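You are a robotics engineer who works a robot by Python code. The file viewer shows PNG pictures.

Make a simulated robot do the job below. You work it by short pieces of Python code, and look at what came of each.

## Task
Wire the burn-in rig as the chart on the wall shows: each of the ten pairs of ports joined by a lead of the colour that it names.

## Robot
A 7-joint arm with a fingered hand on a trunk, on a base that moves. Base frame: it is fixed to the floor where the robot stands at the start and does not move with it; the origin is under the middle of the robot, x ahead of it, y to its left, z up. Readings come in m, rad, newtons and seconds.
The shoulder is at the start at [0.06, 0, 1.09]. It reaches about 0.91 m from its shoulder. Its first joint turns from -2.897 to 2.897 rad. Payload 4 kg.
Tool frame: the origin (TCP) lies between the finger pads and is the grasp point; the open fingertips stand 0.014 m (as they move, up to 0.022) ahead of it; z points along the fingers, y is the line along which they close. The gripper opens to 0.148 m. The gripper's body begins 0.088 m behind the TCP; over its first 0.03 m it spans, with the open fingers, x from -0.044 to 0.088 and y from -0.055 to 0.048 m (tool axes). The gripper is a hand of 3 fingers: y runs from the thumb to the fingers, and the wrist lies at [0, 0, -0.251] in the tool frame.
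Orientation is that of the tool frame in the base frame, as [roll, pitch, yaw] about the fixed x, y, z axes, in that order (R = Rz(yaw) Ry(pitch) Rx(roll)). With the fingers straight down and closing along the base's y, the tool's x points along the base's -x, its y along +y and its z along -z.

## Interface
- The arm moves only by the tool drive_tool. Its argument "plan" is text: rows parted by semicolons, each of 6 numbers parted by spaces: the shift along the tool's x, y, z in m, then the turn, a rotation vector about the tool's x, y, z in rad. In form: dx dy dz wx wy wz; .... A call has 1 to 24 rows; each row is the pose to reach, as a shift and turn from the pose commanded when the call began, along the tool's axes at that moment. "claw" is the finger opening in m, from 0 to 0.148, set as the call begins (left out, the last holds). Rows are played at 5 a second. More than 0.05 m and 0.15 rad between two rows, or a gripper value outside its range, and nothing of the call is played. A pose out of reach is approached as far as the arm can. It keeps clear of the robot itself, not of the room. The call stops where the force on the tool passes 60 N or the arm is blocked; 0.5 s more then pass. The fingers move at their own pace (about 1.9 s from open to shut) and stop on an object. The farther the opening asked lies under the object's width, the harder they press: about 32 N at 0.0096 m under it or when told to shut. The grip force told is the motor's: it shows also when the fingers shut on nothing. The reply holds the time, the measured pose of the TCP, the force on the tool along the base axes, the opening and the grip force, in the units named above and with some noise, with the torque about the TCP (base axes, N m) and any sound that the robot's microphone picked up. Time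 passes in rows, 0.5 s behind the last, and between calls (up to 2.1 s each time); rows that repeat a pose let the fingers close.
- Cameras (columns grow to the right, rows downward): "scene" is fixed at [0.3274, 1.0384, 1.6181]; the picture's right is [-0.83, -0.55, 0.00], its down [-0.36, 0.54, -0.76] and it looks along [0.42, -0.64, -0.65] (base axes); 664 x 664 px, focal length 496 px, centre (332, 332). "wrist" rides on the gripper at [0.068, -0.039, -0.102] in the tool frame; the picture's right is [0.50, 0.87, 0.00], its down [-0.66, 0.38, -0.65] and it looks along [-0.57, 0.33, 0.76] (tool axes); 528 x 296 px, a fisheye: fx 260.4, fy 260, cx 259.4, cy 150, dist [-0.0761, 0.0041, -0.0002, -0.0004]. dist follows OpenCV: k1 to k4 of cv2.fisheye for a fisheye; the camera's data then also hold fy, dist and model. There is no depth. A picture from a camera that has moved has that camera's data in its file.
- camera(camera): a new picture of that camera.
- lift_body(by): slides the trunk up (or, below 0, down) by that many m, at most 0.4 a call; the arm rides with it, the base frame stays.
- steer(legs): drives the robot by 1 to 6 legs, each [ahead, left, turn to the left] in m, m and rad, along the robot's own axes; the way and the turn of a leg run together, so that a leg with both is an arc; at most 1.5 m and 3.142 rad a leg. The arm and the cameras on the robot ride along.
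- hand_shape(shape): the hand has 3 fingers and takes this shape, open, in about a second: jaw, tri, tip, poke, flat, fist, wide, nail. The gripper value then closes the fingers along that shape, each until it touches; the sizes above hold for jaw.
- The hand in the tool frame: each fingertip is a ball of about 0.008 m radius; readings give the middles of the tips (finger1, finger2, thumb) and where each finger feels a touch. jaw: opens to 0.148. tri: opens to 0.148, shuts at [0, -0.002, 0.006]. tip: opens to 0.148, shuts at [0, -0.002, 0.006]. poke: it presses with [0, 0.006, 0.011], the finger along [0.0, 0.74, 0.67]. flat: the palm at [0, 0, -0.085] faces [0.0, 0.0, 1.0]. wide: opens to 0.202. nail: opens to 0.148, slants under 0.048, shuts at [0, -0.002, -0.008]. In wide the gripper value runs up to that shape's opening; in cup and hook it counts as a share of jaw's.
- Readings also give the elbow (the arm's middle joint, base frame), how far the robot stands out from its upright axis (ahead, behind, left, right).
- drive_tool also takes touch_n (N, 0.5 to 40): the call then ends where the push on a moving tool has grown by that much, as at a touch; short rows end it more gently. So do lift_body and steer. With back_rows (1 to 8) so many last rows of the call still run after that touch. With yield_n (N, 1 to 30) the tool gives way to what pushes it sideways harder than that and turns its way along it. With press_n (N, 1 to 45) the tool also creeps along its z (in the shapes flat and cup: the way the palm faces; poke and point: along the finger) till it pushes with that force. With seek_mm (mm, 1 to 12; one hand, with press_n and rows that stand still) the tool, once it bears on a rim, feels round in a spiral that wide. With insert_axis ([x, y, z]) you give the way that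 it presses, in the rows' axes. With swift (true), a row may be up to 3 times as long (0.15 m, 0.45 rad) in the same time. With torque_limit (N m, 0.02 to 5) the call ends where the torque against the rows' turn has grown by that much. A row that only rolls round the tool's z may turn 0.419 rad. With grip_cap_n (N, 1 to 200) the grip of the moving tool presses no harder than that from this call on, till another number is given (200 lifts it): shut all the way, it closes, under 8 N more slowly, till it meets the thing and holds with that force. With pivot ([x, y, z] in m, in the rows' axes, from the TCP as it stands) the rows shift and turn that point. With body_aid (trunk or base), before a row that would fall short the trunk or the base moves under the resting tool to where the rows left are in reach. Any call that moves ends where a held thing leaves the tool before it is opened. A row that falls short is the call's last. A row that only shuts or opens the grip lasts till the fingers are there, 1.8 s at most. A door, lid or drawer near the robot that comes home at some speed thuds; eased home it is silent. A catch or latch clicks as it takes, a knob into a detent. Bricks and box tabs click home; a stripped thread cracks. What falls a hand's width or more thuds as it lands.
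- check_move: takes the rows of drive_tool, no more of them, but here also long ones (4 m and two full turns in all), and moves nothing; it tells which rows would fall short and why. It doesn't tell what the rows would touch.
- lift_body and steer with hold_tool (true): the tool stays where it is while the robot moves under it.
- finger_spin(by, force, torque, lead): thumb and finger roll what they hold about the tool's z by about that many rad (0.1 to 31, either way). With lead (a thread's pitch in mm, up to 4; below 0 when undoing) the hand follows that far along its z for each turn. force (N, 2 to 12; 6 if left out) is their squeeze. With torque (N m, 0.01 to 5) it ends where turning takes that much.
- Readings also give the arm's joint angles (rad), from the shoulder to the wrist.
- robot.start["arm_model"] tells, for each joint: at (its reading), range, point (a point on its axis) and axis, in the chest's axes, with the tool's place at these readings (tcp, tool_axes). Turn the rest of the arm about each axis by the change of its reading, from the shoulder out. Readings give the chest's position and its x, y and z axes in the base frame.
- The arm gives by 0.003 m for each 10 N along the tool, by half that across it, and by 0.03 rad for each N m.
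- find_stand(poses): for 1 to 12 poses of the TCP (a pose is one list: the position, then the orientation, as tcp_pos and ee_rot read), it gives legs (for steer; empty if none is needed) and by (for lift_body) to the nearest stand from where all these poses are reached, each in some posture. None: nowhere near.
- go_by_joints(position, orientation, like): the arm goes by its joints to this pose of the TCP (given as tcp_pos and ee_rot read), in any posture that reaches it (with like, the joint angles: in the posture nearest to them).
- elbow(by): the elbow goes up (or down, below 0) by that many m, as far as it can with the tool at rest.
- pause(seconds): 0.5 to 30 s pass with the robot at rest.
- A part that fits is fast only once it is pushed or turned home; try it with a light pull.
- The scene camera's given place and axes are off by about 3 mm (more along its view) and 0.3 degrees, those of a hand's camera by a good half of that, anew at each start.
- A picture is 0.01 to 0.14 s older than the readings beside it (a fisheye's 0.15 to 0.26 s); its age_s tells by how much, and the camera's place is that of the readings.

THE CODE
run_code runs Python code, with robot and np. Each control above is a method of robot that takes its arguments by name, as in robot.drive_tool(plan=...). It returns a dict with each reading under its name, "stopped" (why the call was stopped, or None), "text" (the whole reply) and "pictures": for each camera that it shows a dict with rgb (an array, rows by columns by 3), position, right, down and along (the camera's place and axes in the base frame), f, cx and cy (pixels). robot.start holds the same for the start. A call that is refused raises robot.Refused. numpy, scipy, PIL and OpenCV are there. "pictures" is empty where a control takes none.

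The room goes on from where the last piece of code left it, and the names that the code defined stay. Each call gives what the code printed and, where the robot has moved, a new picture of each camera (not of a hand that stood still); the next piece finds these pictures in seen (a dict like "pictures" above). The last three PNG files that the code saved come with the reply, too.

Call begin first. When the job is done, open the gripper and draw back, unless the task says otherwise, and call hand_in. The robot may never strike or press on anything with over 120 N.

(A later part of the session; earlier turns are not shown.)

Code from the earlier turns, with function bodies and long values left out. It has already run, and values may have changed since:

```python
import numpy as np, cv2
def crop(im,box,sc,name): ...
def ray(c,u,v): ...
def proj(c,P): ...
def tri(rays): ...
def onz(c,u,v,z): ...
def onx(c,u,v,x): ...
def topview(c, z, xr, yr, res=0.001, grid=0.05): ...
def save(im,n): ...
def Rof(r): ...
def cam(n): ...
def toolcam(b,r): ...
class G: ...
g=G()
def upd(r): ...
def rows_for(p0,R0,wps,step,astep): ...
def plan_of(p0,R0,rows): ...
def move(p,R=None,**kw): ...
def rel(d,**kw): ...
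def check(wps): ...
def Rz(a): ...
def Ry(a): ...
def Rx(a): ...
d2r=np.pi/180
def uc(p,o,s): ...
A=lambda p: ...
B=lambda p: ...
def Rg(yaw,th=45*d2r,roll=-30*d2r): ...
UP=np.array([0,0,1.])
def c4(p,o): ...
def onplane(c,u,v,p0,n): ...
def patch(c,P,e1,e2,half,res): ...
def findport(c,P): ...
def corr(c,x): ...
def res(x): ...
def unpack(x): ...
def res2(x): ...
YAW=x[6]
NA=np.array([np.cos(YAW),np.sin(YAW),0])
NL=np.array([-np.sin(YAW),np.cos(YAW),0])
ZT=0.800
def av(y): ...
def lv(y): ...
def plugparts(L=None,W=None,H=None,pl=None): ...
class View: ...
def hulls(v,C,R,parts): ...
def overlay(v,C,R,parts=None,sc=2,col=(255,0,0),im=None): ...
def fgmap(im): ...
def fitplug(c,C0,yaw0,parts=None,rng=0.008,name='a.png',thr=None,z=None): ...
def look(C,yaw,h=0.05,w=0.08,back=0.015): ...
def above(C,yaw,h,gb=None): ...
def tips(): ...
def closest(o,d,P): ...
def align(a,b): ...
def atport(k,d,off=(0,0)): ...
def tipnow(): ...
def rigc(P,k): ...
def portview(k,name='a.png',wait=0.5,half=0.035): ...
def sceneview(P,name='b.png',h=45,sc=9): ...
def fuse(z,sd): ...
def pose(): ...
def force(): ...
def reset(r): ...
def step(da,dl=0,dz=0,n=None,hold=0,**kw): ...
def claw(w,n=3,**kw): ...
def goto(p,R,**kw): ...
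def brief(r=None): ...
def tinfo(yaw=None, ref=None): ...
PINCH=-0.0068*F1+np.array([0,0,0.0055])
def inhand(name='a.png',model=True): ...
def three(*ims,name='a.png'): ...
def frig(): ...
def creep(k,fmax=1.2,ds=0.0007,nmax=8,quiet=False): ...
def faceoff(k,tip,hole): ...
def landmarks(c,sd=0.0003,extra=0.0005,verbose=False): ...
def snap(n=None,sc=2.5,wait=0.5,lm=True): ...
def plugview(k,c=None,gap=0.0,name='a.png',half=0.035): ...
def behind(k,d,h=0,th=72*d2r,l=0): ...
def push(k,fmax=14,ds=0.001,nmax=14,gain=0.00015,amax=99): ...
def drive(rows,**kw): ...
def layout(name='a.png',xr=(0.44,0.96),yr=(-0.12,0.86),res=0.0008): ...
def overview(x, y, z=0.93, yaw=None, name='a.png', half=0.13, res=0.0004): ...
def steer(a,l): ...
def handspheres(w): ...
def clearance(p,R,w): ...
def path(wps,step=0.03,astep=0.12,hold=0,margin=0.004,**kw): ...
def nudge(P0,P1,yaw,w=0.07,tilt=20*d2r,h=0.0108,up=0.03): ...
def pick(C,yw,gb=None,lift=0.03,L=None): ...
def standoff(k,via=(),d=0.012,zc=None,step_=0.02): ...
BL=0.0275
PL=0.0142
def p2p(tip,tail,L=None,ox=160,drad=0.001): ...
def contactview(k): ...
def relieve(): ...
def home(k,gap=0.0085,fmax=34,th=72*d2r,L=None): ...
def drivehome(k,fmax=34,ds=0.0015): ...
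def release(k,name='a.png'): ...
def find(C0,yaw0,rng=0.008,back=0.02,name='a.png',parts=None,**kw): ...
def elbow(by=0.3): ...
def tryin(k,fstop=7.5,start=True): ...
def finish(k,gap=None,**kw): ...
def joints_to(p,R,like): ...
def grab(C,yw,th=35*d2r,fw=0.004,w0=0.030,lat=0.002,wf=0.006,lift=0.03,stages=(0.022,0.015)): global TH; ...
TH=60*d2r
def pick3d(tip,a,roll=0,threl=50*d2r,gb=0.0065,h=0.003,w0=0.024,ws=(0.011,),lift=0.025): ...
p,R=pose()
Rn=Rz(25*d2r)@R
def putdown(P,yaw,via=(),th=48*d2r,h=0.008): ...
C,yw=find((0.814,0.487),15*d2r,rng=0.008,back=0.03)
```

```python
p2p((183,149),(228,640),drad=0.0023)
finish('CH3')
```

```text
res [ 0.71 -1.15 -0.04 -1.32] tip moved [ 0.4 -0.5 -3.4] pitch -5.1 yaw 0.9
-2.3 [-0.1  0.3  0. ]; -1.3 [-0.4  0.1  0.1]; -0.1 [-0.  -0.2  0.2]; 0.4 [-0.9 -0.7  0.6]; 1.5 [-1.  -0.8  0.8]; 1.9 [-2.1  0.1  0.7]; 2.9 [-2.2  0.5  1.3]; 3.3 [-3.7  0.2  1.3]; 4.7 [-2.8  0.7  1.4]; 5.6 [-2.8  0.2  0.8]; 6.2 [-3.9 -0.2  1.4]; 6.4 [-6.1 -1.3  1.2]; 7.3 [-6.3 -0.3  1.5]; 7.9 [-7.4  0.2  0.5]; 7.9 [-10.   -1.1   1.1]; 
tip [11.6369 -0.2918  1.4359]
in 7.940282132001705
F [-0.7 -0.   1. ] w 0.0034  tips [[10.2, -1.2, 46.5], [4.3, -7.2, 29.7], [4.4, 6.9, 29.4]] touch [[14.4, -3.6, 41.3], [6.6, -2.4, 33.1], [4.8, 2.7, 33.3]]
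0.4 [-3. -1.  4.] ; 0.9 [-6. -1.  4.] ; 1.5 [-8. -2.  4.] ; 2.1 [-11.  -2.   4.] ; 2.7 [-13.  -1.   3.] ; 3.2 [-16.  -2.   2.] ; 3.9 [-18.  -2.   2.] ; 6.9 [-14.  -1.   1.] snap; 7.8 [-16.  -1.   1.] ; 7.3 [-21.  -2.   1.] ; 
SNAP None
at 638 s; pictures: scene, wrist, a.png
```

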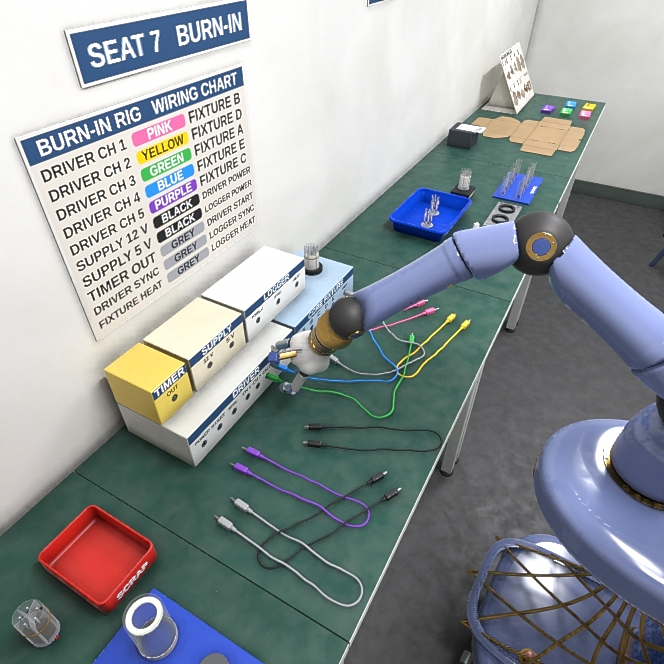

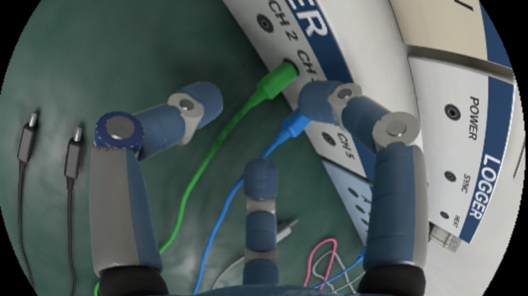

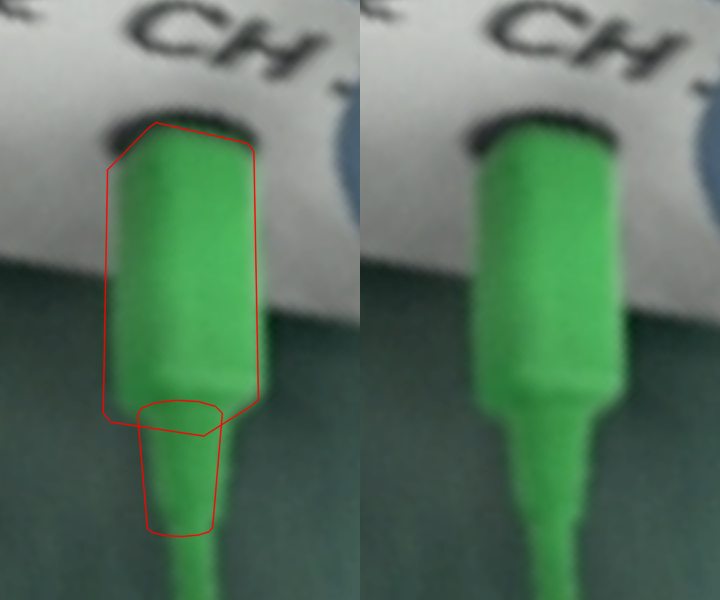

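```python
rel([-0.02,0,0.03])
C,yw=find((0.80,0.32),-8*d2r,rng=0.008,back=0.02)
```

```text
plug [0.7993 0.3191 0.8058] yaw -11.7 shift mm [-0.665  -0.8597] score 0.81
joints [0.311, 0.846, 0.449, 1.953, 0.419, -0.757, 0.515] elbow [0.4073, 0.2574, 1.2631]
at 642 s; pictures: scene, wrist, a.png
```

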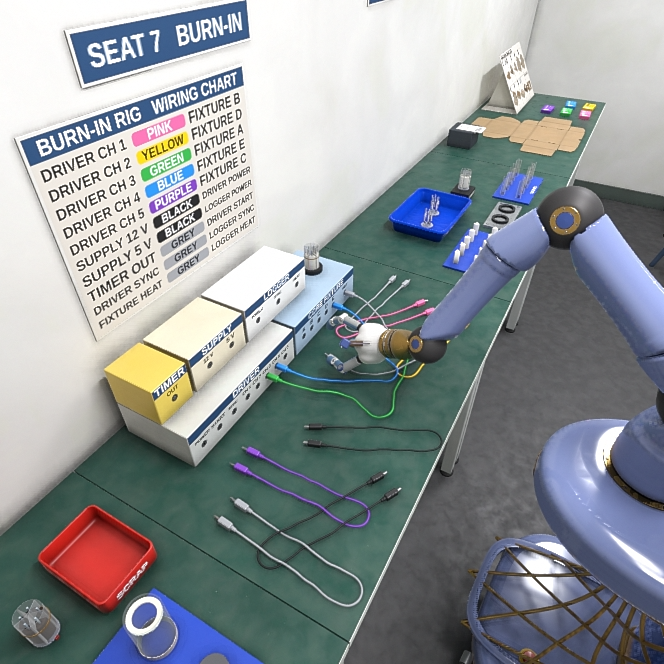

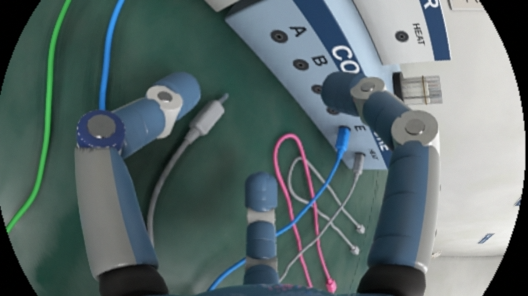

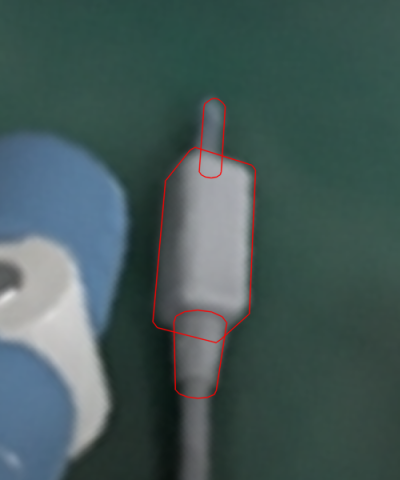

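```python
pick(C,yw,lift=0.02)
Pk=0.863*NA+0.289*NL
putdown(Pk,YAW,th=62*d2r)
rel([-0.02,0,0.04])
c=overview(0.69,0.165,0.895,name='a.png',half=0.075,res=0.00025);print(g.r['joint angles'])
```

```text
STOPPED stopped in row 7: the force on the tool changed by as much as was aske
F [-0.2 -0.1 -0.2]  tips [[8.1, -0.4, 24.1], [1.5, -12.1, 9.9], [0.1, 13.2, 7.6]] touch [None, [1.9, -5.8, 10.6], [1.2, 6.5, 9.1]]
F [-0.3  0.2  1.8]  tips [[3.0, 0.1, 19.3], [0.5, -12.0, 12.3], [1.0, 10.9, 8.5]] touch [[7.2, -5.0, 13.5], [1.9, -6.4, 10.7], [0.7, 5.5, 9.6]]
F [ 0.6 -0.2  2.9] w 0.0145 gf 31.7  tips [[1.0, -0.6, 19.1], [0.6, -10.6, 10.9], [0.4, 10.9, 9.4]] touch [[5.2, -1.5, 10.7], [1.1, -6.7, 9.7], [0.7, 5.4, 10.1]]
t 655.2 p [0.7936, 0.3204, 0.8368] cp [0.7919 0.3207 0.8368] F [0.2 0.2 0.5] w 0.0142 gf 22.1 stop 
  tips [[-0.0, -0.9, 37.9], [0.6, -10.6, 31.0], [0.4, 10.9, 29.4]] touch [[5.4, -3.3, 30.9], [0.9, -6.2, 32.1], [0.4, 6.5, 29.6]]
STOPPED stopped in row 11: the force on the tool changed by as much as was ask
  tips [[-0.1, -0.9, 19.8], [0.9, -10.6, 12.9], [0.7, 10.8, 11.2]] touch [[4.7, -4.0, 12.4], [0.6, -6.0, 12.2], [1.2, 5.6, 10.9]]
[0.922, 0.696, 0.634, 1.944, 0.469, -0.017, 1.025]
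at 669 s; pictures: scene, wrist, a.png
```

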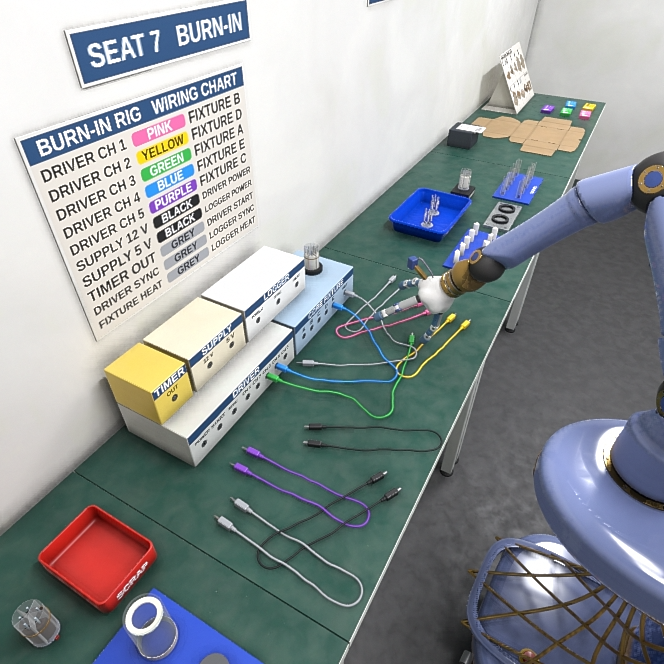

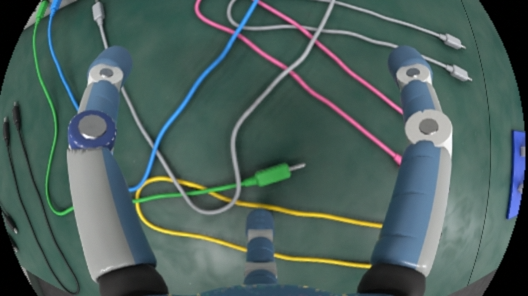

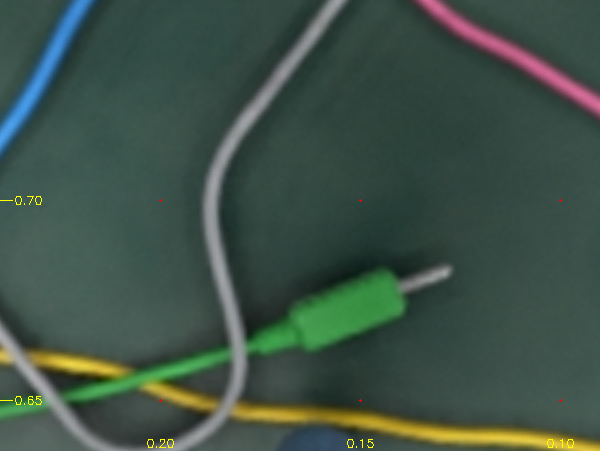

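```python
C,yw=fitplug(g.c,(0.673,0.153),-69*d2r,rng=0.002,name=None)
pick3d(C+av(yw)*(BL/2+PL),av(yw),threl=40*d2r,gb=0.002,h=0.0028,w0=0.020,ws=(0.012,0.008),lift=0.015);print(g.r['joint angles'])
```

```text
plug [0.6726 0.1539 0.8058] yaw -69.3 shift mm [-0.4296  0.8562] score 0.86
pinch z 0.8085500000000001
STOPPED stopped in row 11: the force on the tool changed by as much as was ask
left 0.0028818087685832383  tips [[16.9, -0.4, 26.8], [-3.1, -14.4, 8.8], [-3.0, 14.3, 9.9]] touch [None, None, [-0.8, 13.9, -1.2]]
  tips [[15.9, 0.3, 22.6], [-1.9, -13.7, 7.4], [-2.7, 13.7, 8.8]] touch [None, [-0.1, -9.0, 2.2], [-0.2, 10.2, -0.6]]
w 0.013 gf 4.9  tips [[5.2, -0.6, 20.6], [-0.5, -13.4, 10.2], [-1.6, 10.6, 10.2]] touch [[9.1, 0.9, 11.2], [-0.2, -7.1, 10.1], [-2.2, 3.9, 9.1]]
w 0.011 gf 11.0  tips [[4.7, -0.2, 18.5], [0.5, -13.2, 10.3], [-1.0, 9.8, 10.2]] touch [[7.4, -0.1, 11.0], [1.1, -7.9, 11.2], [-0.4, 3.9, 10.9]]
t 686.9 p [0.6713, 0.1547, 0.8324] cp [0.6723 0.1542 0.8322] F [ 0.1  0.1 -0.5] w 0.0103 gf 3.4 stop 
  tips [[9.0, -0.6, 34.7], [0.7, -13.8, 23.9], [-1.1, 10.2, 24.0]] touch [None, [0.8, -8.2, 24.7], [-1.3, 4.9, 23.3]]
[-0.677, 1.175, -1.068, 1.754, 0.654, 0.431, 1.831]
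at 687 s; pictures: scene, wrist, a.png
```

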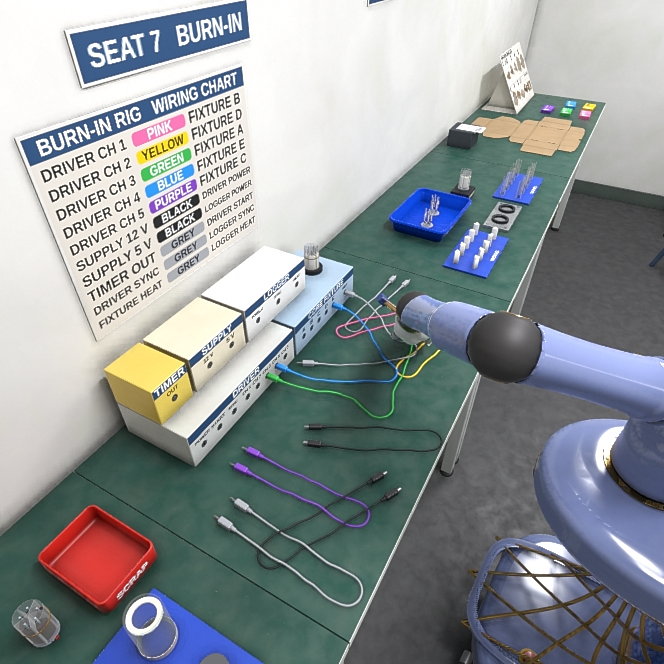

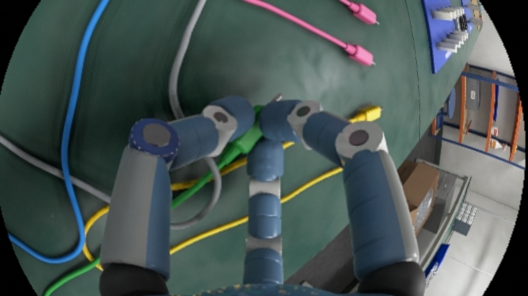

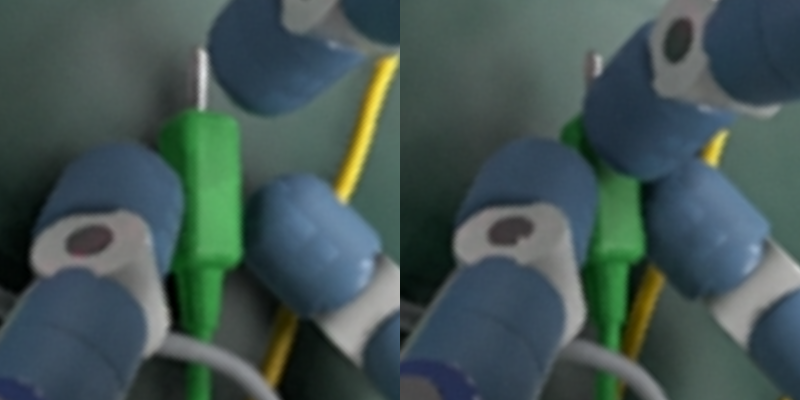

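```python
p,R=pose();R1=Rg(-45*d2r,35*d2r);R2=Rg(0,35*d2r)
path([((0.60,0.15,0.835),R),((0.57,0.20,0.86),R1),((0.59,0.25,0.91),R2),((0.68,0.27,0.90),R2)],step=0.015);brief();print(g.r['joint angles'])
putdown((0.815,0.275),0,via=[(0.76,0.275,0.04)],th=45*d2r)
C,yw=find((0.817,0.275),0,rng=0.008,back=0.03)
```

```text
t 692.7 p [0.6768, 0.2705, 0.8993] cp [0.6788 0.2702 0.8997] F [0.9 0.  0.2] w 0.0092 gf 2.7 stop 
[0.312, 0.468, 0.197, 2.072, -0.504, 0.003, 1.395]
STOPPED stopped in row 10: the force on the tool changed by as much as was ask
  tips [[8.7, -0.6, 23.0], [1.4, -13.3, 12.3], [0.1, 9.7, 11.9]] touch [None, [1.7, -8.7, 12.8], [-0.2, 3.1, 11.7]]
plug [0.82   0.2734 0.8058] yaw 1.8 shift mm [ 2.9887 -1.5936] score 0.77
joints [-0.058, 0.813, -0.22, 1.927, -0.243, -0.663, 1.339] elbow [0.4066, 0.3385, 1.2685]
at 704 s; pictures: scene, wrist, a.png
```

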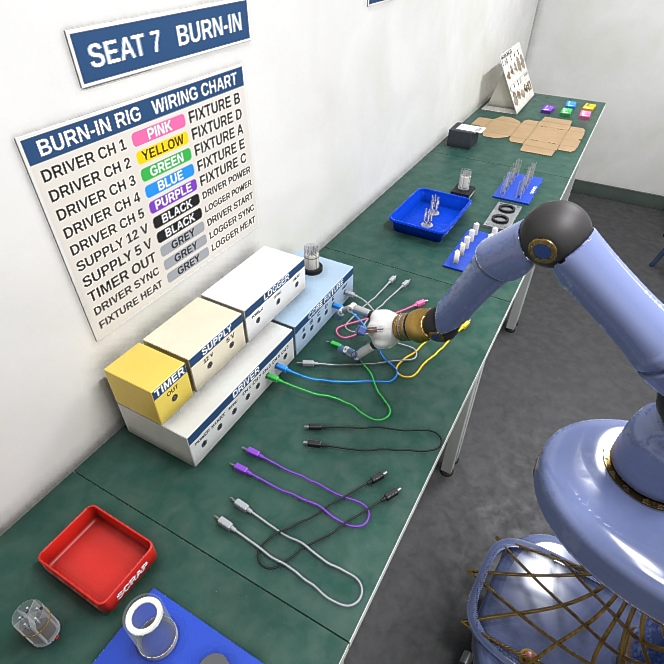

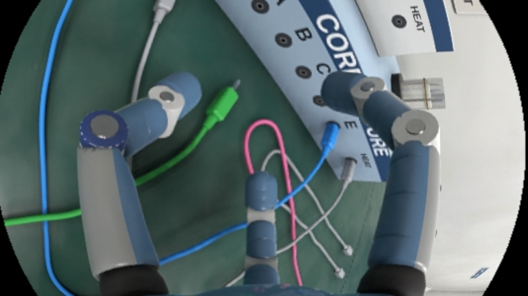

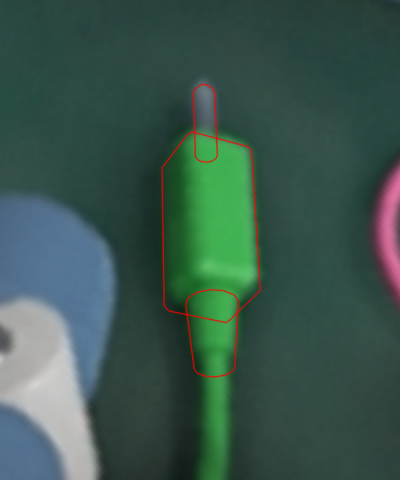

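```python
pick(C,yw)
standoff('A')
```

```text
STOPPED stopped in row 8: the force on the tool changed by as much as was aske
F [-0.2 -0.   1.2]  tips [[9.1, 0.2, 26.1], [1.2, -12.8, 10.3], [0.6, 12.1, 9.2]] touch [None, [0.8, -6.4, 9.8], [0.7, 5.4, 9.1]]
F [-0.2  0.   0.8]  tips [[6.2, 0.4, 22.9], [0.9, -11.0, 9.6], [0.6, 12.1, 8.6]] touch [None, [1.4, -5.5, 10.5], [1.3, 5.7, 9.0]]
F [0.4 0.  2. ] w 0.0118 gf 32.2  tips [[1.4, -0.8, 19.2], [1.4, -10.6, 11.4], [1.2, 9.8, 10.4]] touch [[6.6, -0.6, 12.4], [2.3, -5.7, 11.0], [1.6, 6.1, 10.0]]
t 717.3 p [0.8146, 0.2737, 0.8459] cp [0.8125 0.2732 0.8471] F [ 0.1 -0.1 -0.6] w 0.0117 gf 22.6 stop 
  tips [[1.4, -0.8, 48.7], [1.8, -11.3, 39.9], [1.2, 9.8, 39.9]] touch [[4.5, -0.7, 41.1], [1.9, -6.4, 39.8], [1.4, 5.8, 39.4]]
t 720.6 p [0.8387, 0.3137, 0.8463] cp [0.8386 0.3132 0.8465] F [-0.26 -0.1  -0.09] w 0.0115 gf 22.7 stop 
tip [-11.798    0.0963  -0.4097] joints [-0.073, 0.937, -0.188, 1.696, -0.309, -0.569, 1.389] elbow [0.4343, 0.3413, 1.2347]
at 721 s; pictures: scene, wrist, a.png
```

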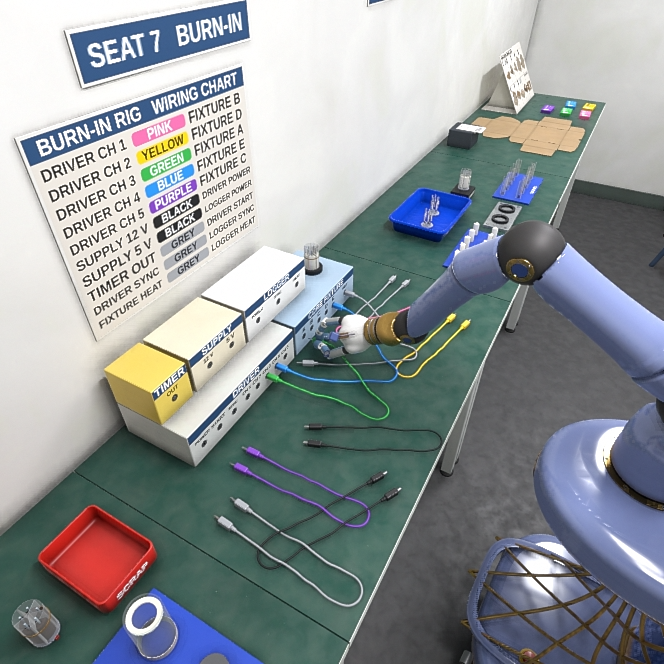

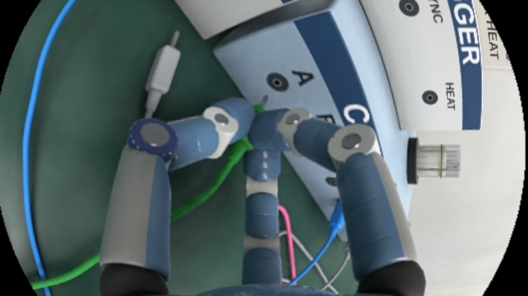

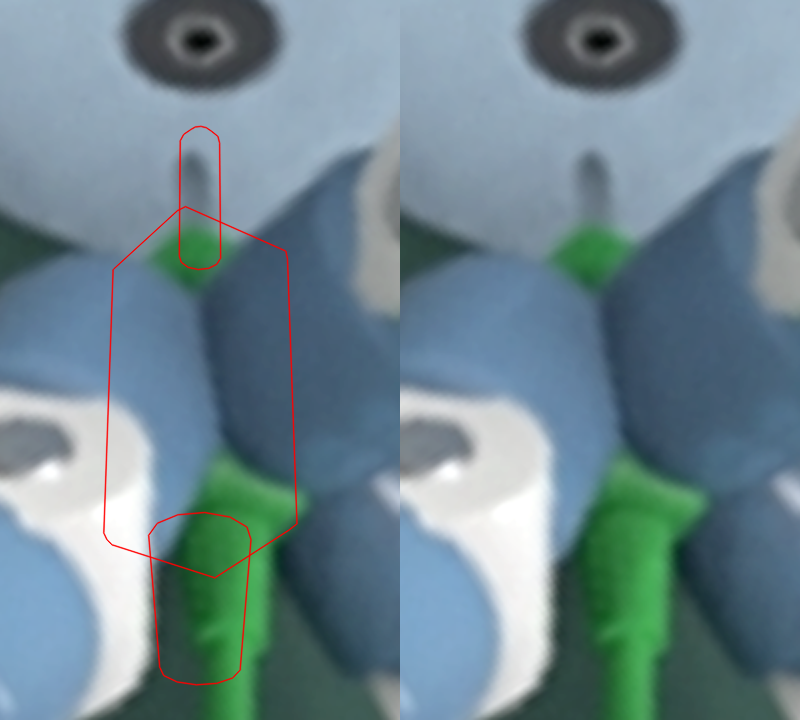

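```python
p2p((191,151),(233,640),drad=0.0023)
if finish('A'):
    path([(pose()[0]+[-0.03,0,0.05],None),((0.74,0.10,1.03),Rg(YAW,40*d2r))]);layout('b.png',res=0.001);print(g.r['joint angles'])
```

```text
res [ 0.79 -1.38 -0.   -1.49] tip moved [ 0.3 -1.2 -3.1] pitch -5.6 yaw 0.8
-2.3 [-0.3 -0.1 -0. ]; -1.3 [-0.1 -0.  -0. ]; -0.3 [-0.1  0.1 -0.1]; 0.6 [-0.2  0.1 -0. ]; 1.3 [-0.9  1.2  0.4]; 2.3 [-0.8  0.1  0.5]; 2.7 [-2.1  0.5  0.6]; 3.3 [-3.2  1.   1. ]; 4.0 [-3.9  0.7  1.5]; 5.1 [-3.4 -0.1  1.1]; 6.3 [-3.  -0.1  1. ]; 7.0 [-3.8 -0.8  0.9]; 7.6 [-5.  -0.1  1.3]; 8.4 [-5.3  0.   1.3]; 9.1 [-6.3 -0.2  1. ]; 
tip [11.4158  0.3944  1.6336]
in 9.077975644037778
F [-0.9  0.3  0.7] w 0.0012  tips [[9.0, -0.5, 44.4], [5.6, -7.8, 30.2], [4.2, 8.0, 29.9]] touch [[11.1, -0.8, 39.4], [5.8, -2.5, 31.8], [5.0, 3.2, 32.0]]
-0.2 [-5.  0.  4.] ; -0.2 [-9. -0.  4.] ; 1.4 [-9. -1.  4.] ; 1.6 [-12.   0.   5.] ; 2.1 [-15.   0.   4.] ; 4.8 [-12.  -0.   3.] snap; 5.1 [-15.   0.   2.] ; 6.1 [-16.   1.   2.] ; 6.6 [-19.   1.   3.] ; 7.1 [-22.  -1.   2.] ; 
SNAP None
[1.131, 0.698, 0.951, 1.532, -0.407, 0.536, 0.775]
at 768 s; pictures: scene, wrist, a.png, b.png
```

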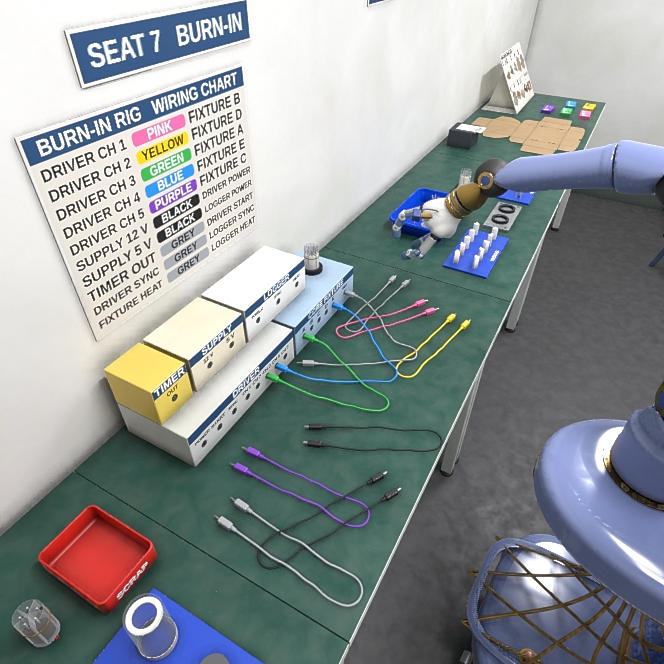

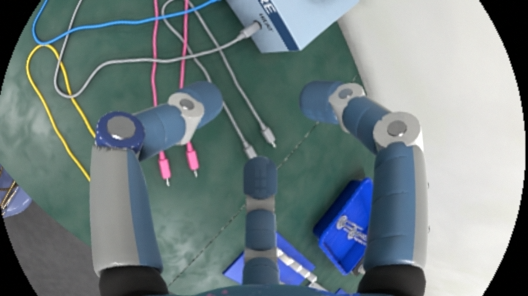

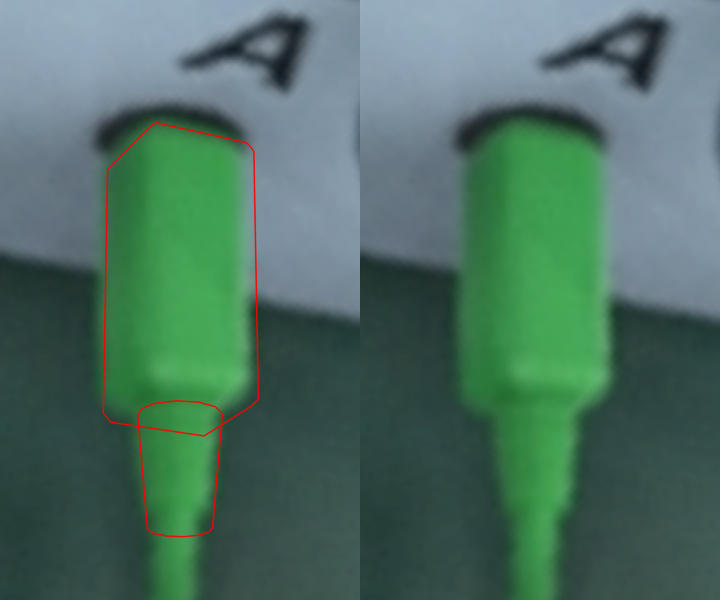

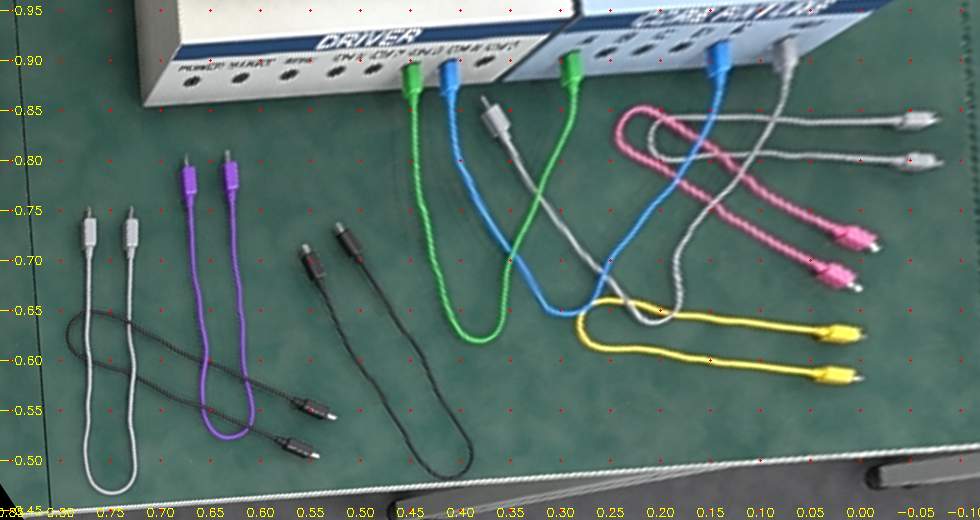

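```python
move((0.68,0.15,1.02),Rg(-10*d2r,40*d2r));steer(0.05,0.05)
Y1=np.array([0.626,0.02,0.806]);yw=-93*d2r
wp=[((0.64,0.08,1.0),Rg(-60*d2r,50*d2r)),((0.63,0.04,0.9),Rg(yw,TH)),above(Y1,yw,0)]
print(check(wp))
C,yw=find(Y1,yw,rng=0.008)
```

```text
base [0.1257, 0.3781, 0.011] None
every row is in reach
fingertips at the last pose, as now bent (base frame): [[0.625, 0.007, 0.839], [0.6, 0.032, 0.799], [0.653, 0.029, 0.8]]
plug [0.6256 0.0184 0.8058] yaw -99.0 shift mm [-0.4415 -1.5539] score 0.81
joints [-0.445, 1.183, -0.988, 1.792, -0.401, 0.433, 2.979] elbow [0.4859, 0.4892, 1.1669]
at 776 s; pictures: scene, wrist, a.png
```

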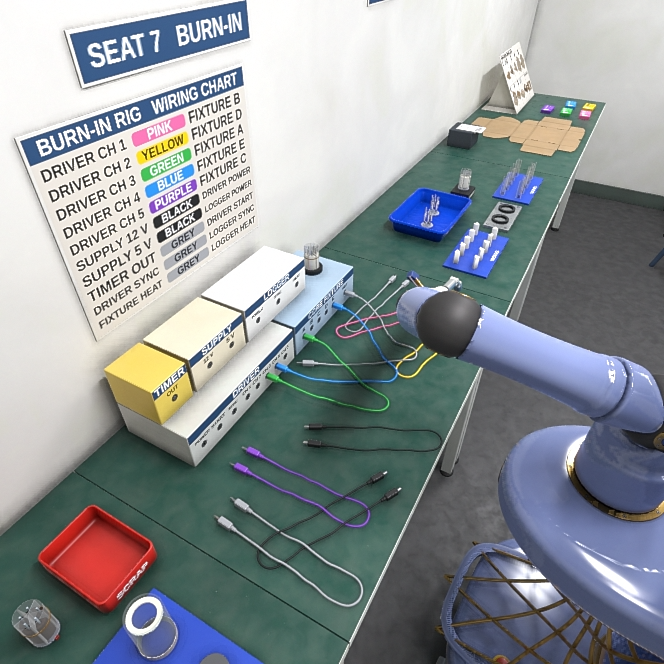

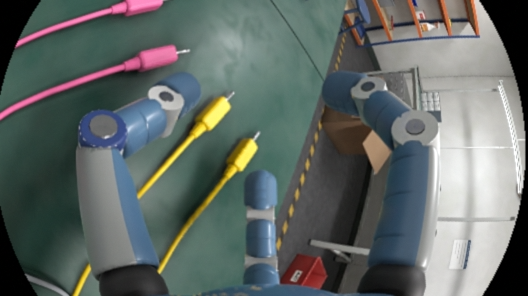

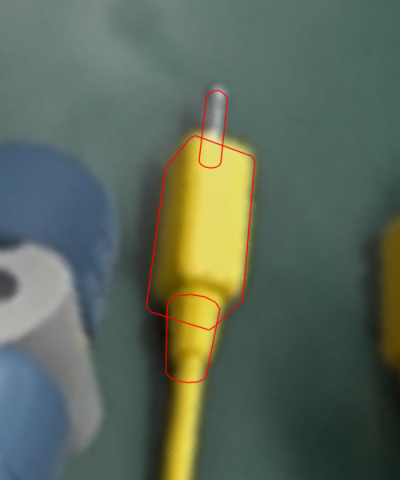

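```python
p,R=pose();move((0.62,0.06,1.0),Rg(-80*d2r,TH));print(g.r['joint angles'])
joints_to((0.62,0.04,1.0),Rg(-95*d2r,TH),[0.3,0.5,0,1.9,1.6,-1.0,0.0])
C,yw=find(C,yw,rng=0.004)
print(check([above(C,yw,0)]))
```

```text
[-0.689, 0.918, -1.306, 2.026, -0.265, 0.255, 2.491]
joints [0.368, 0.565, 0.134, 1.792, 1.806, -1.154, 0.159] elbow [0.3882, 0.3044, 1.3248] None
plug [0.6267 0.0178 0.8058] yaw -98.8 shift mm [ 1.1634 -0.6372] score 0.73
joints [0.319, 0.894, 0.084, 1.682, 1.758, -1.134, 0.41] elbow [0.462, 0.291, 1.2452]
every row is in reach
fingertips at the last pose, as now bent (base frame): [[0.623, -0.002, 0.851], [0.592, 0.035, 0.795], [0.665, 0.024, 0.795]]
at 783 s; pictures: scene, wrist, a.png
```

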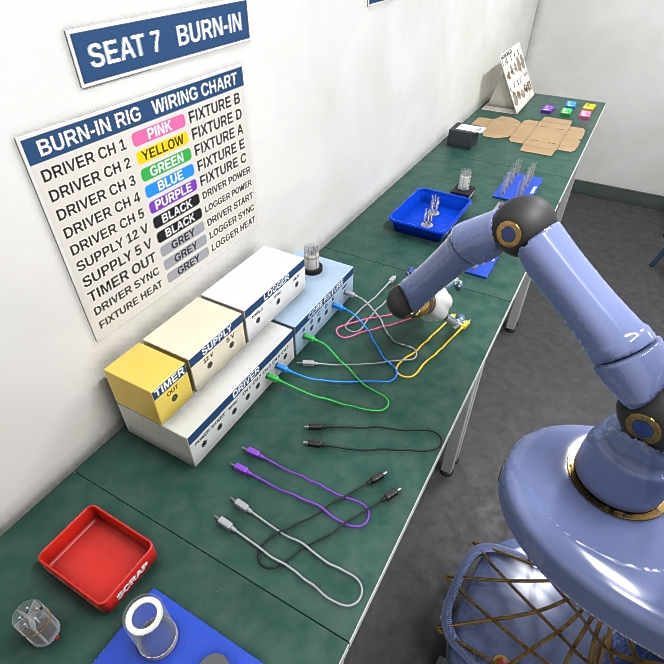

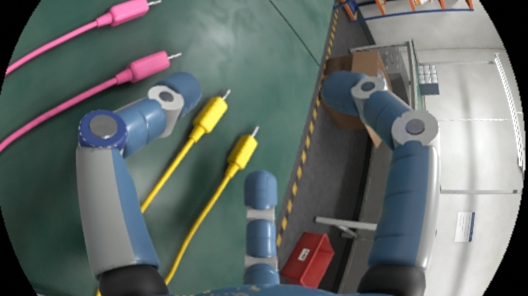

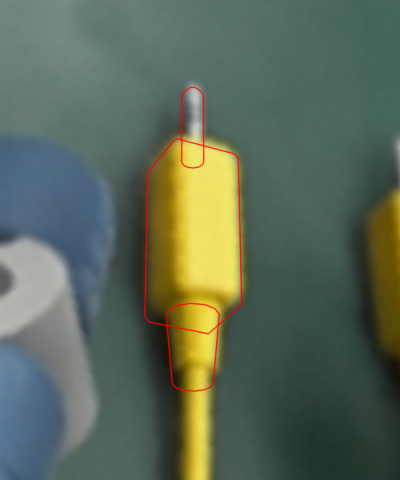

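```python
C=C+0.0008*av(yw)
pick(C,yw)
p,R=pose()
wp=[((0.555,0.03,0.865),R),((0.56,0.08,0.93),Rg(-85*d2r,TH)),((0.66,0.15,0.95),Rg(-45*d2r,TH)),((0.76,0.20,0.90),Rg(0,TH))]
print(check(wp).split('\n')[0]);path(wp,step=0.02,astep=0.1);brief()
standoff('D')
```

```text
STOPPED stopped in row 7: the force on the tool changed by as much as was aske
F [0.1 0.4 0.6]  tips [[7.1, -0.8, 24.2], [1.4, -12.2, 8.1], [0.2, 13.1, 8.6]] touch [None, [1.4, -4.5, 8.3], [0.8, 6.6, 9.0]]
F [-0.3  0.2  0.6]  tips [[4.4, -0.1, 20.2], [0.5, -11.7, 8.4], [1.5, 11.5, 8.5]] touch [None, [2.1, -6.2, 9.1], [1.7, 6.6, 7.6]]
F [-0.4 -0.6  4.1] w 0.0129 gf 32.2  tips [[-0.0, -0.0, 18.5], [1.7, -11.1, 9.4], [0.2, 10.4, 9.8]] touch [[6.1, -0.8, 10.4], [1.6, -6.3, 9.0], [0.8, 6.3, 9.7]]
t 796.3 p [0.6282, 0.0255, 0.8463] cp [0.6277 0.0249 0.8464] F [-0.6  0.1  0. ] w 0.0123 gf 22.8 stop 
  tips [[-0.2, 0.5, 47.0], [1.6, -11.1, 39.4], [0.2, 10.4, 39.7]] touch [[5.3, -0.4, 40.5], [1.9, -5.8, 39.4], [1.1, 5.9, 39.3]]
every row is in reach
t 801.6 p [0.7593, 0.1993, 0.8993] cp [0.7597 0.1997 0.8997] F [0.8 0.2 0.3] w 0.0123 gf 31.6 stop 
STOPPED stopped in row 5: the held thing left the tool; the commanded pose is 
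t 806.0 p [0.8452, 0.2048, 0.8464] cp [0.8455 0.2051 0.8456] F [-0.11 -0.36  0.29] w 0.0001 gf 24.2 stop 
tip [-12.7005  -0.2429  -0.3669] joints [0.709, 0.976, 0.4, 1.721, -0.625, -0.483, 1.044] elbow [0.4259, 0.1952, 1.2245]
at 806 s; pictures: scene, wrist, a.png
```

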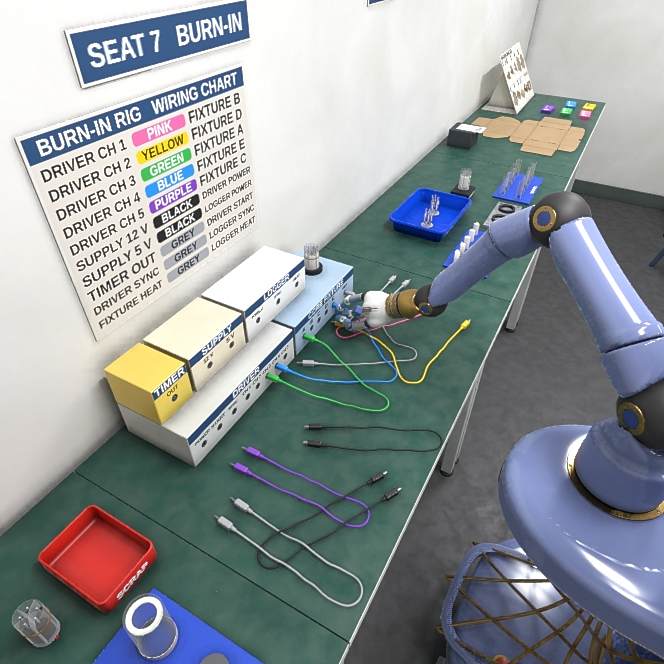

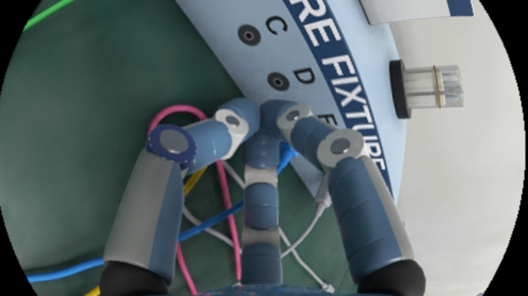

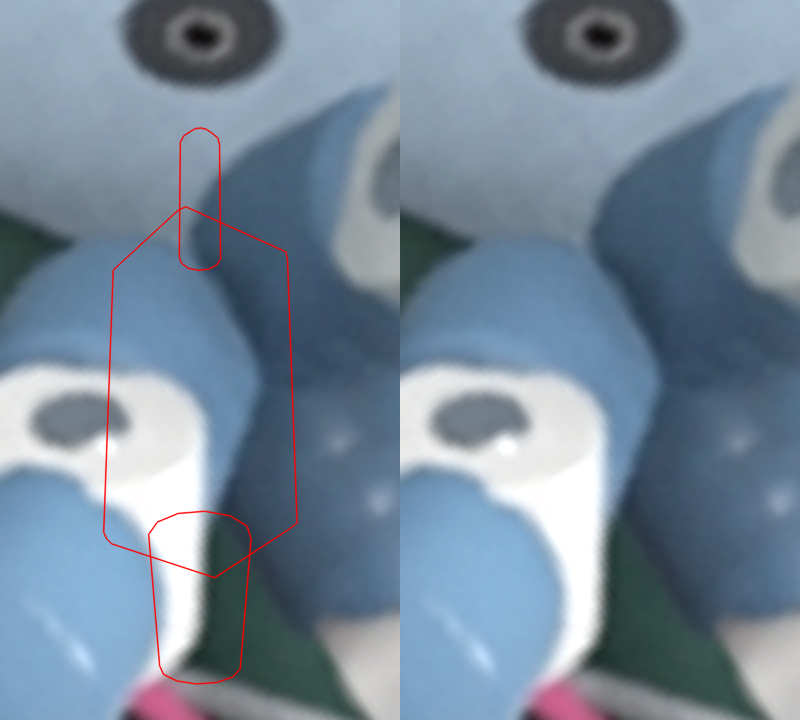

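```python
step(-0.015,0,0.03,n=5);step(-0.02,0,0.04,n=4)
c=overview(0.79,0.21,0.91,name='a.png',half=0.10,res=0.0003);print(g.r['joint angles'])
```

```text
[0.799, 0.738, 0.562, 1.747, -0.096, 0.098, 1.632]
at 815 s; pictures: scene, wrist, a.png
```

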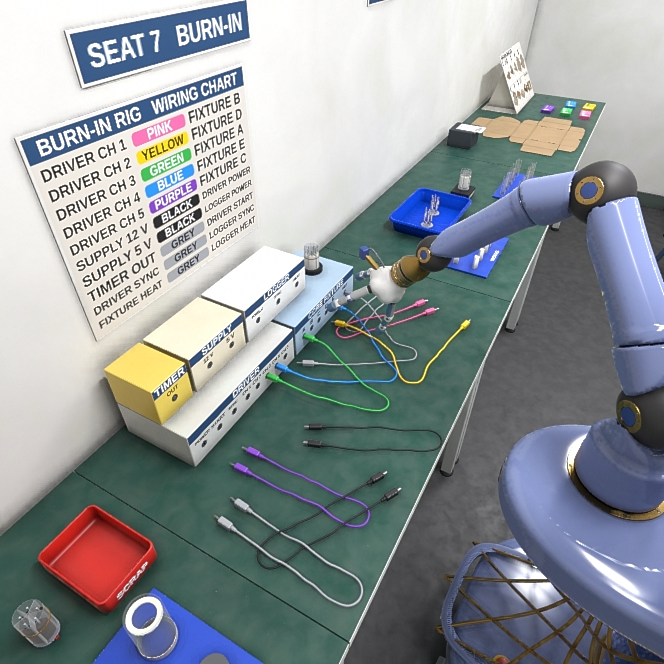

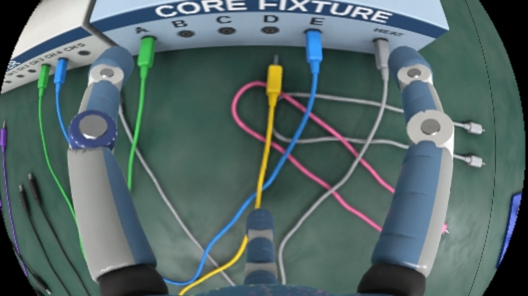

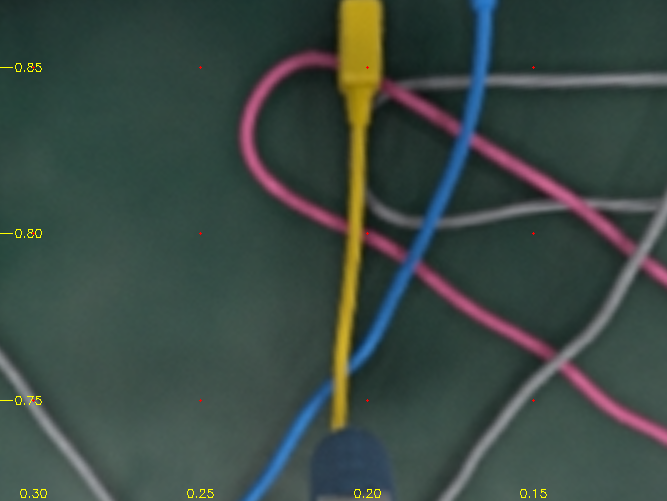

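```python
Cg=np.array([0.858,0.202,0.808]);cA=g.c
TH=45*d2r;cB=look(Cg,-15*d2r,h=0.06,back=0.035,w=0.06);TH=60*d2r
vA=View(cA,Cg,0.04,450,up=av(0));vB=View(cB,Cg,0.04,450,up=av(0))
save(np.hstack([vA.im,vB.im]),'a.png');print(g.r['joint angles'])
```

```text
[0.168, 0.735, -0.113, 1.751, -0.293, -0.127, 1.405]
at 820 s; pictures: scene, wrist, a.png
```

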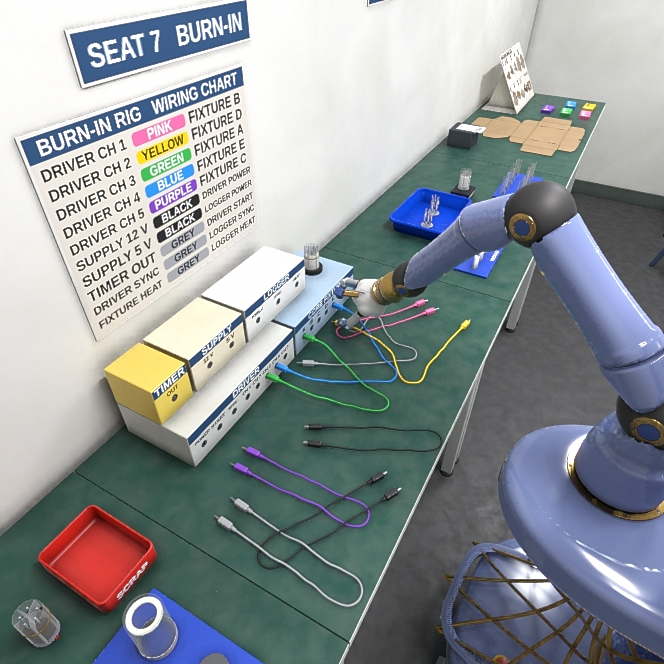

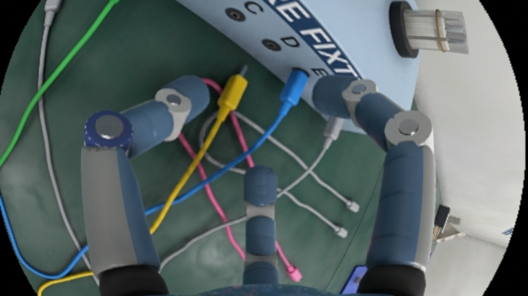

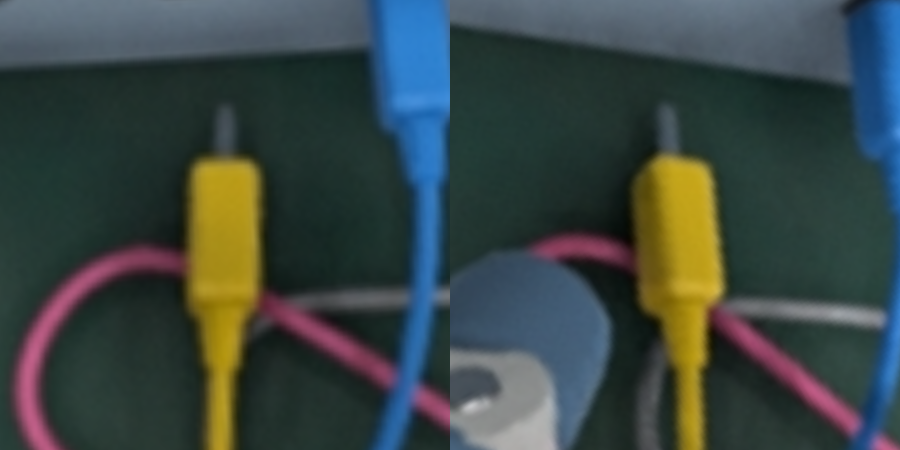

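```python
T1,e1=tri([vA.ray(226,104),vB.ray(215,102)]);T2,e2=tri([vA.ray(222,366),vB.ray(238,362)])
a=T1-T2;print(T1,e1,T2,e2,np.linalg.norm(a),np.arctan2(a[1],a[0])/d2r,np.arcsin(a[2]/np.linalg.norm(a))/d2r)
a/=np.linalg.norm(a);Cc=T1-a*(BL/2+PL);a2=Rz(-15*d2r)@a
Rp=Rz(np.arctan2(a2[1],a2[0]))@Ry(-np.arcsin(a2[2]));R=Rp@Rg(0,48*d2r);print(Cc,clearance(Cc+[0,0,0.003]-R@PINCH,R,0.021))
```

```text
[0.8832 0.2016 0.8033] [0.0002632199929887986, 0.0002632199929889398] [0.8319 0.2026 0.814 ] [0.0004523601801796822, 0.0004523601801796266] 0.0524903293722115 -1.1732781652777797 -11.796119708790929
[0.8559 0.2022 0.809 ] {'bench': np.float64(0.0016818148478239883), 'low': np.float64(0.004891847589237282), 'up': np.float64(0.06406001278206619), 'valve': np.float64(0.06989184758923722), 'wall': np.float64(0.20989184758923735), 'scrap': np.float64(0.5497157524701956)}
at 820 s; pictures: none, as the robot has not moved
```

```python
pick3d(Cc+a2*(BL/2+PL),a2,threl=52*d2r,gb=0.0,h=0.0015,w0=0.021,ws=(0.012,0.008),lift=0.010)
```

```text
pinch z 0.8105008029976607
Traceback (most recent call last):
  File "code91", line 2, in <module>
    pick3d(Cc+a2*(BL/2+PL),a2,threl=52*d2r,gb=0.0,h=0.0015,w0=0.021,ws=(0.012,0.008),lift=0.010)
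    ~~~~~~^^^^^^^^^^^^^^^^^^^^^^^^^^^^^^^^^^^^^^^^^^^^^^^^^^^^^^^^^^^^^^^^^^^^^^^^^^^^^^^^^^^^^^
  File "code74", line 8, in pick3d
    path([([p0[0],p0[1],max(p0[2],pa[2])],None),([pa[0],pa[1],max(p0[2],pa[2])],R),(pa,R)],claw=w0,hold=3,grip_cap_n=200);snap()
    ~~~~^^^^^^^^^^^^^^^^^^^^^^^^^^^^^^^^^^^^^^^^^^^^^^^^^^^^^^^^^^^^^^^^^^^^^^^^^^^^^^^^^^^^^^^^^^^^^^^^^^^^^^^^^^^^^^^^^
  File "code52", line 26, in path
    if d<min(margin,c0[k]-0.0015): raise Exception('clearance %s %.4f at %s w %.3f'%(k,d,p,w))
                                   ^^^^^^^^^^^^^^^^^^^^^^^^^^^^^^^^^^^^^^^^^^^^^^^^^^^^^^^^^^^
Exception: clearance low 0.0037 at [0.8636 0.1999 0.8763] w 0.021
at 820 s; pictures: none, as the robot has not moved
```

```python
def pick3d(tip,a,roll=0,threl=50*d2r,gb=0.0065,h=0.003,w0=0.024,ws=(0.011,),lift=0.025,ap=None):
    a=a/np.linalg.norm(a);yw=np.arctan2(a[1],a[0]);g.yaw=yw
    Rp=Rz(yw)@Ry(-np.arcsin(a[2]))@Rx(roll);R=Rp@Rg(0,threl);C=tip-a*(BL/2+PL);u=Rp[:,2];ap=UP if ap is None else ap
    pg=C-gb*a+h*u-R@PINCH;pa=pg+0.03*ap;print('pinch z',(C-gb*a+h*u)[2]);claw(w0,5,grip_cap_n=200);p0,_=pose()
    path([([p0[0],p0[1],max(p0[2],pa[2])],None),([pa[0],pa[1],max(p0[2],pa[2])],R),(pa,R)],step=0.012);snap()
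    goto(pg+0.012*ap,R,step=0.006,margin=None)
    r=move(pg+0.001*ap,R,step=0.001,touch_n=2,margin=None);print('left',(g.cp-pg)@u,end='');tinfo()
    c=snap();im0=View(c,C,0.035,400,up=a).im
    move(pg,R,claw=0.016,step=0.001,hold=3,margin=None);tinfo()
    for w in ws: claw(w,5);print('w',g.r['width'],'gf',g.r['finger_force'],end='');tinfo()
    p,R=pose();g.tip=R.T@(tip-p);g.ax=R.T@a;g.rad=np.linalg.norm(g.tip-PINCH)
    r=step(0,0,lift,n=8);brief();tinfo()
    c=snap();save(np.hstack([im0,View(c,C+[0,0,lift],0.035,400,up=a).im]),'a.png')
pick3d(Cc+a2*(BL/2+PL),a2,threl=52*d2r,gb=0.0,h=0.0015,w0=0.021,ws=(0.012,0.008),lift=0.010,ap=UP+0.1*NL)
```

```text
pinch z 0.8105008029976607
left 0.0011474974328400456  tips [[17.5, 0.2, 27.6], [-4.4, -16.0, 11.0], [-3.6, 16.0, 9.8]] touch []
  tips [[9.4, -0.7, 22.6], [-0.6, -11.6, 13.5], [-2.5, 12.9, 10.6]] touch [[8.0, -1.5, 16.0], [-2.4, -6.5, 12.6], [-0.6, 7.1, 11.5]]
w 0.0118 gf 3.0  tips [[9.1, 0.6, 22.2], [-0.1, -11.7, 12.6], [-1.0, 12.0, 10.1]] touch [[10.0, -1.6, 14.7], [-1.2, -6.6, 11.8], [-0.5, 6.3, 11.2]]
w 0.0104 gf 5.8  tips [[9.6, 0.1, 21.5], [-0.0, -12.0, 12.9], [-1.1, 11.1, 10.9]] touch [[10.8, -2.8, 14.3], [1.0, -6.7, 13.3], [-0.9, 5.8, 11.0]]
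t 834.8 p [0.8583, 0.2011, 0.8282] cp [0.8577 0.2016 0.8291] F [ 0.2 -0.9 -0.7] w 0.0105 gf 5.2 stop 
  tips [[9.6, 0.1, 31.4], [-0.0, -12.0, 22.8], [-1.1, 11.1, 20.8]] touch [[11.0, -3.0, 23.9], [-0.2, -6.1, 22.5], [-0.2, 5.5, 20.7]]
at 835 s; pictures: scene, wrist, a.png
```

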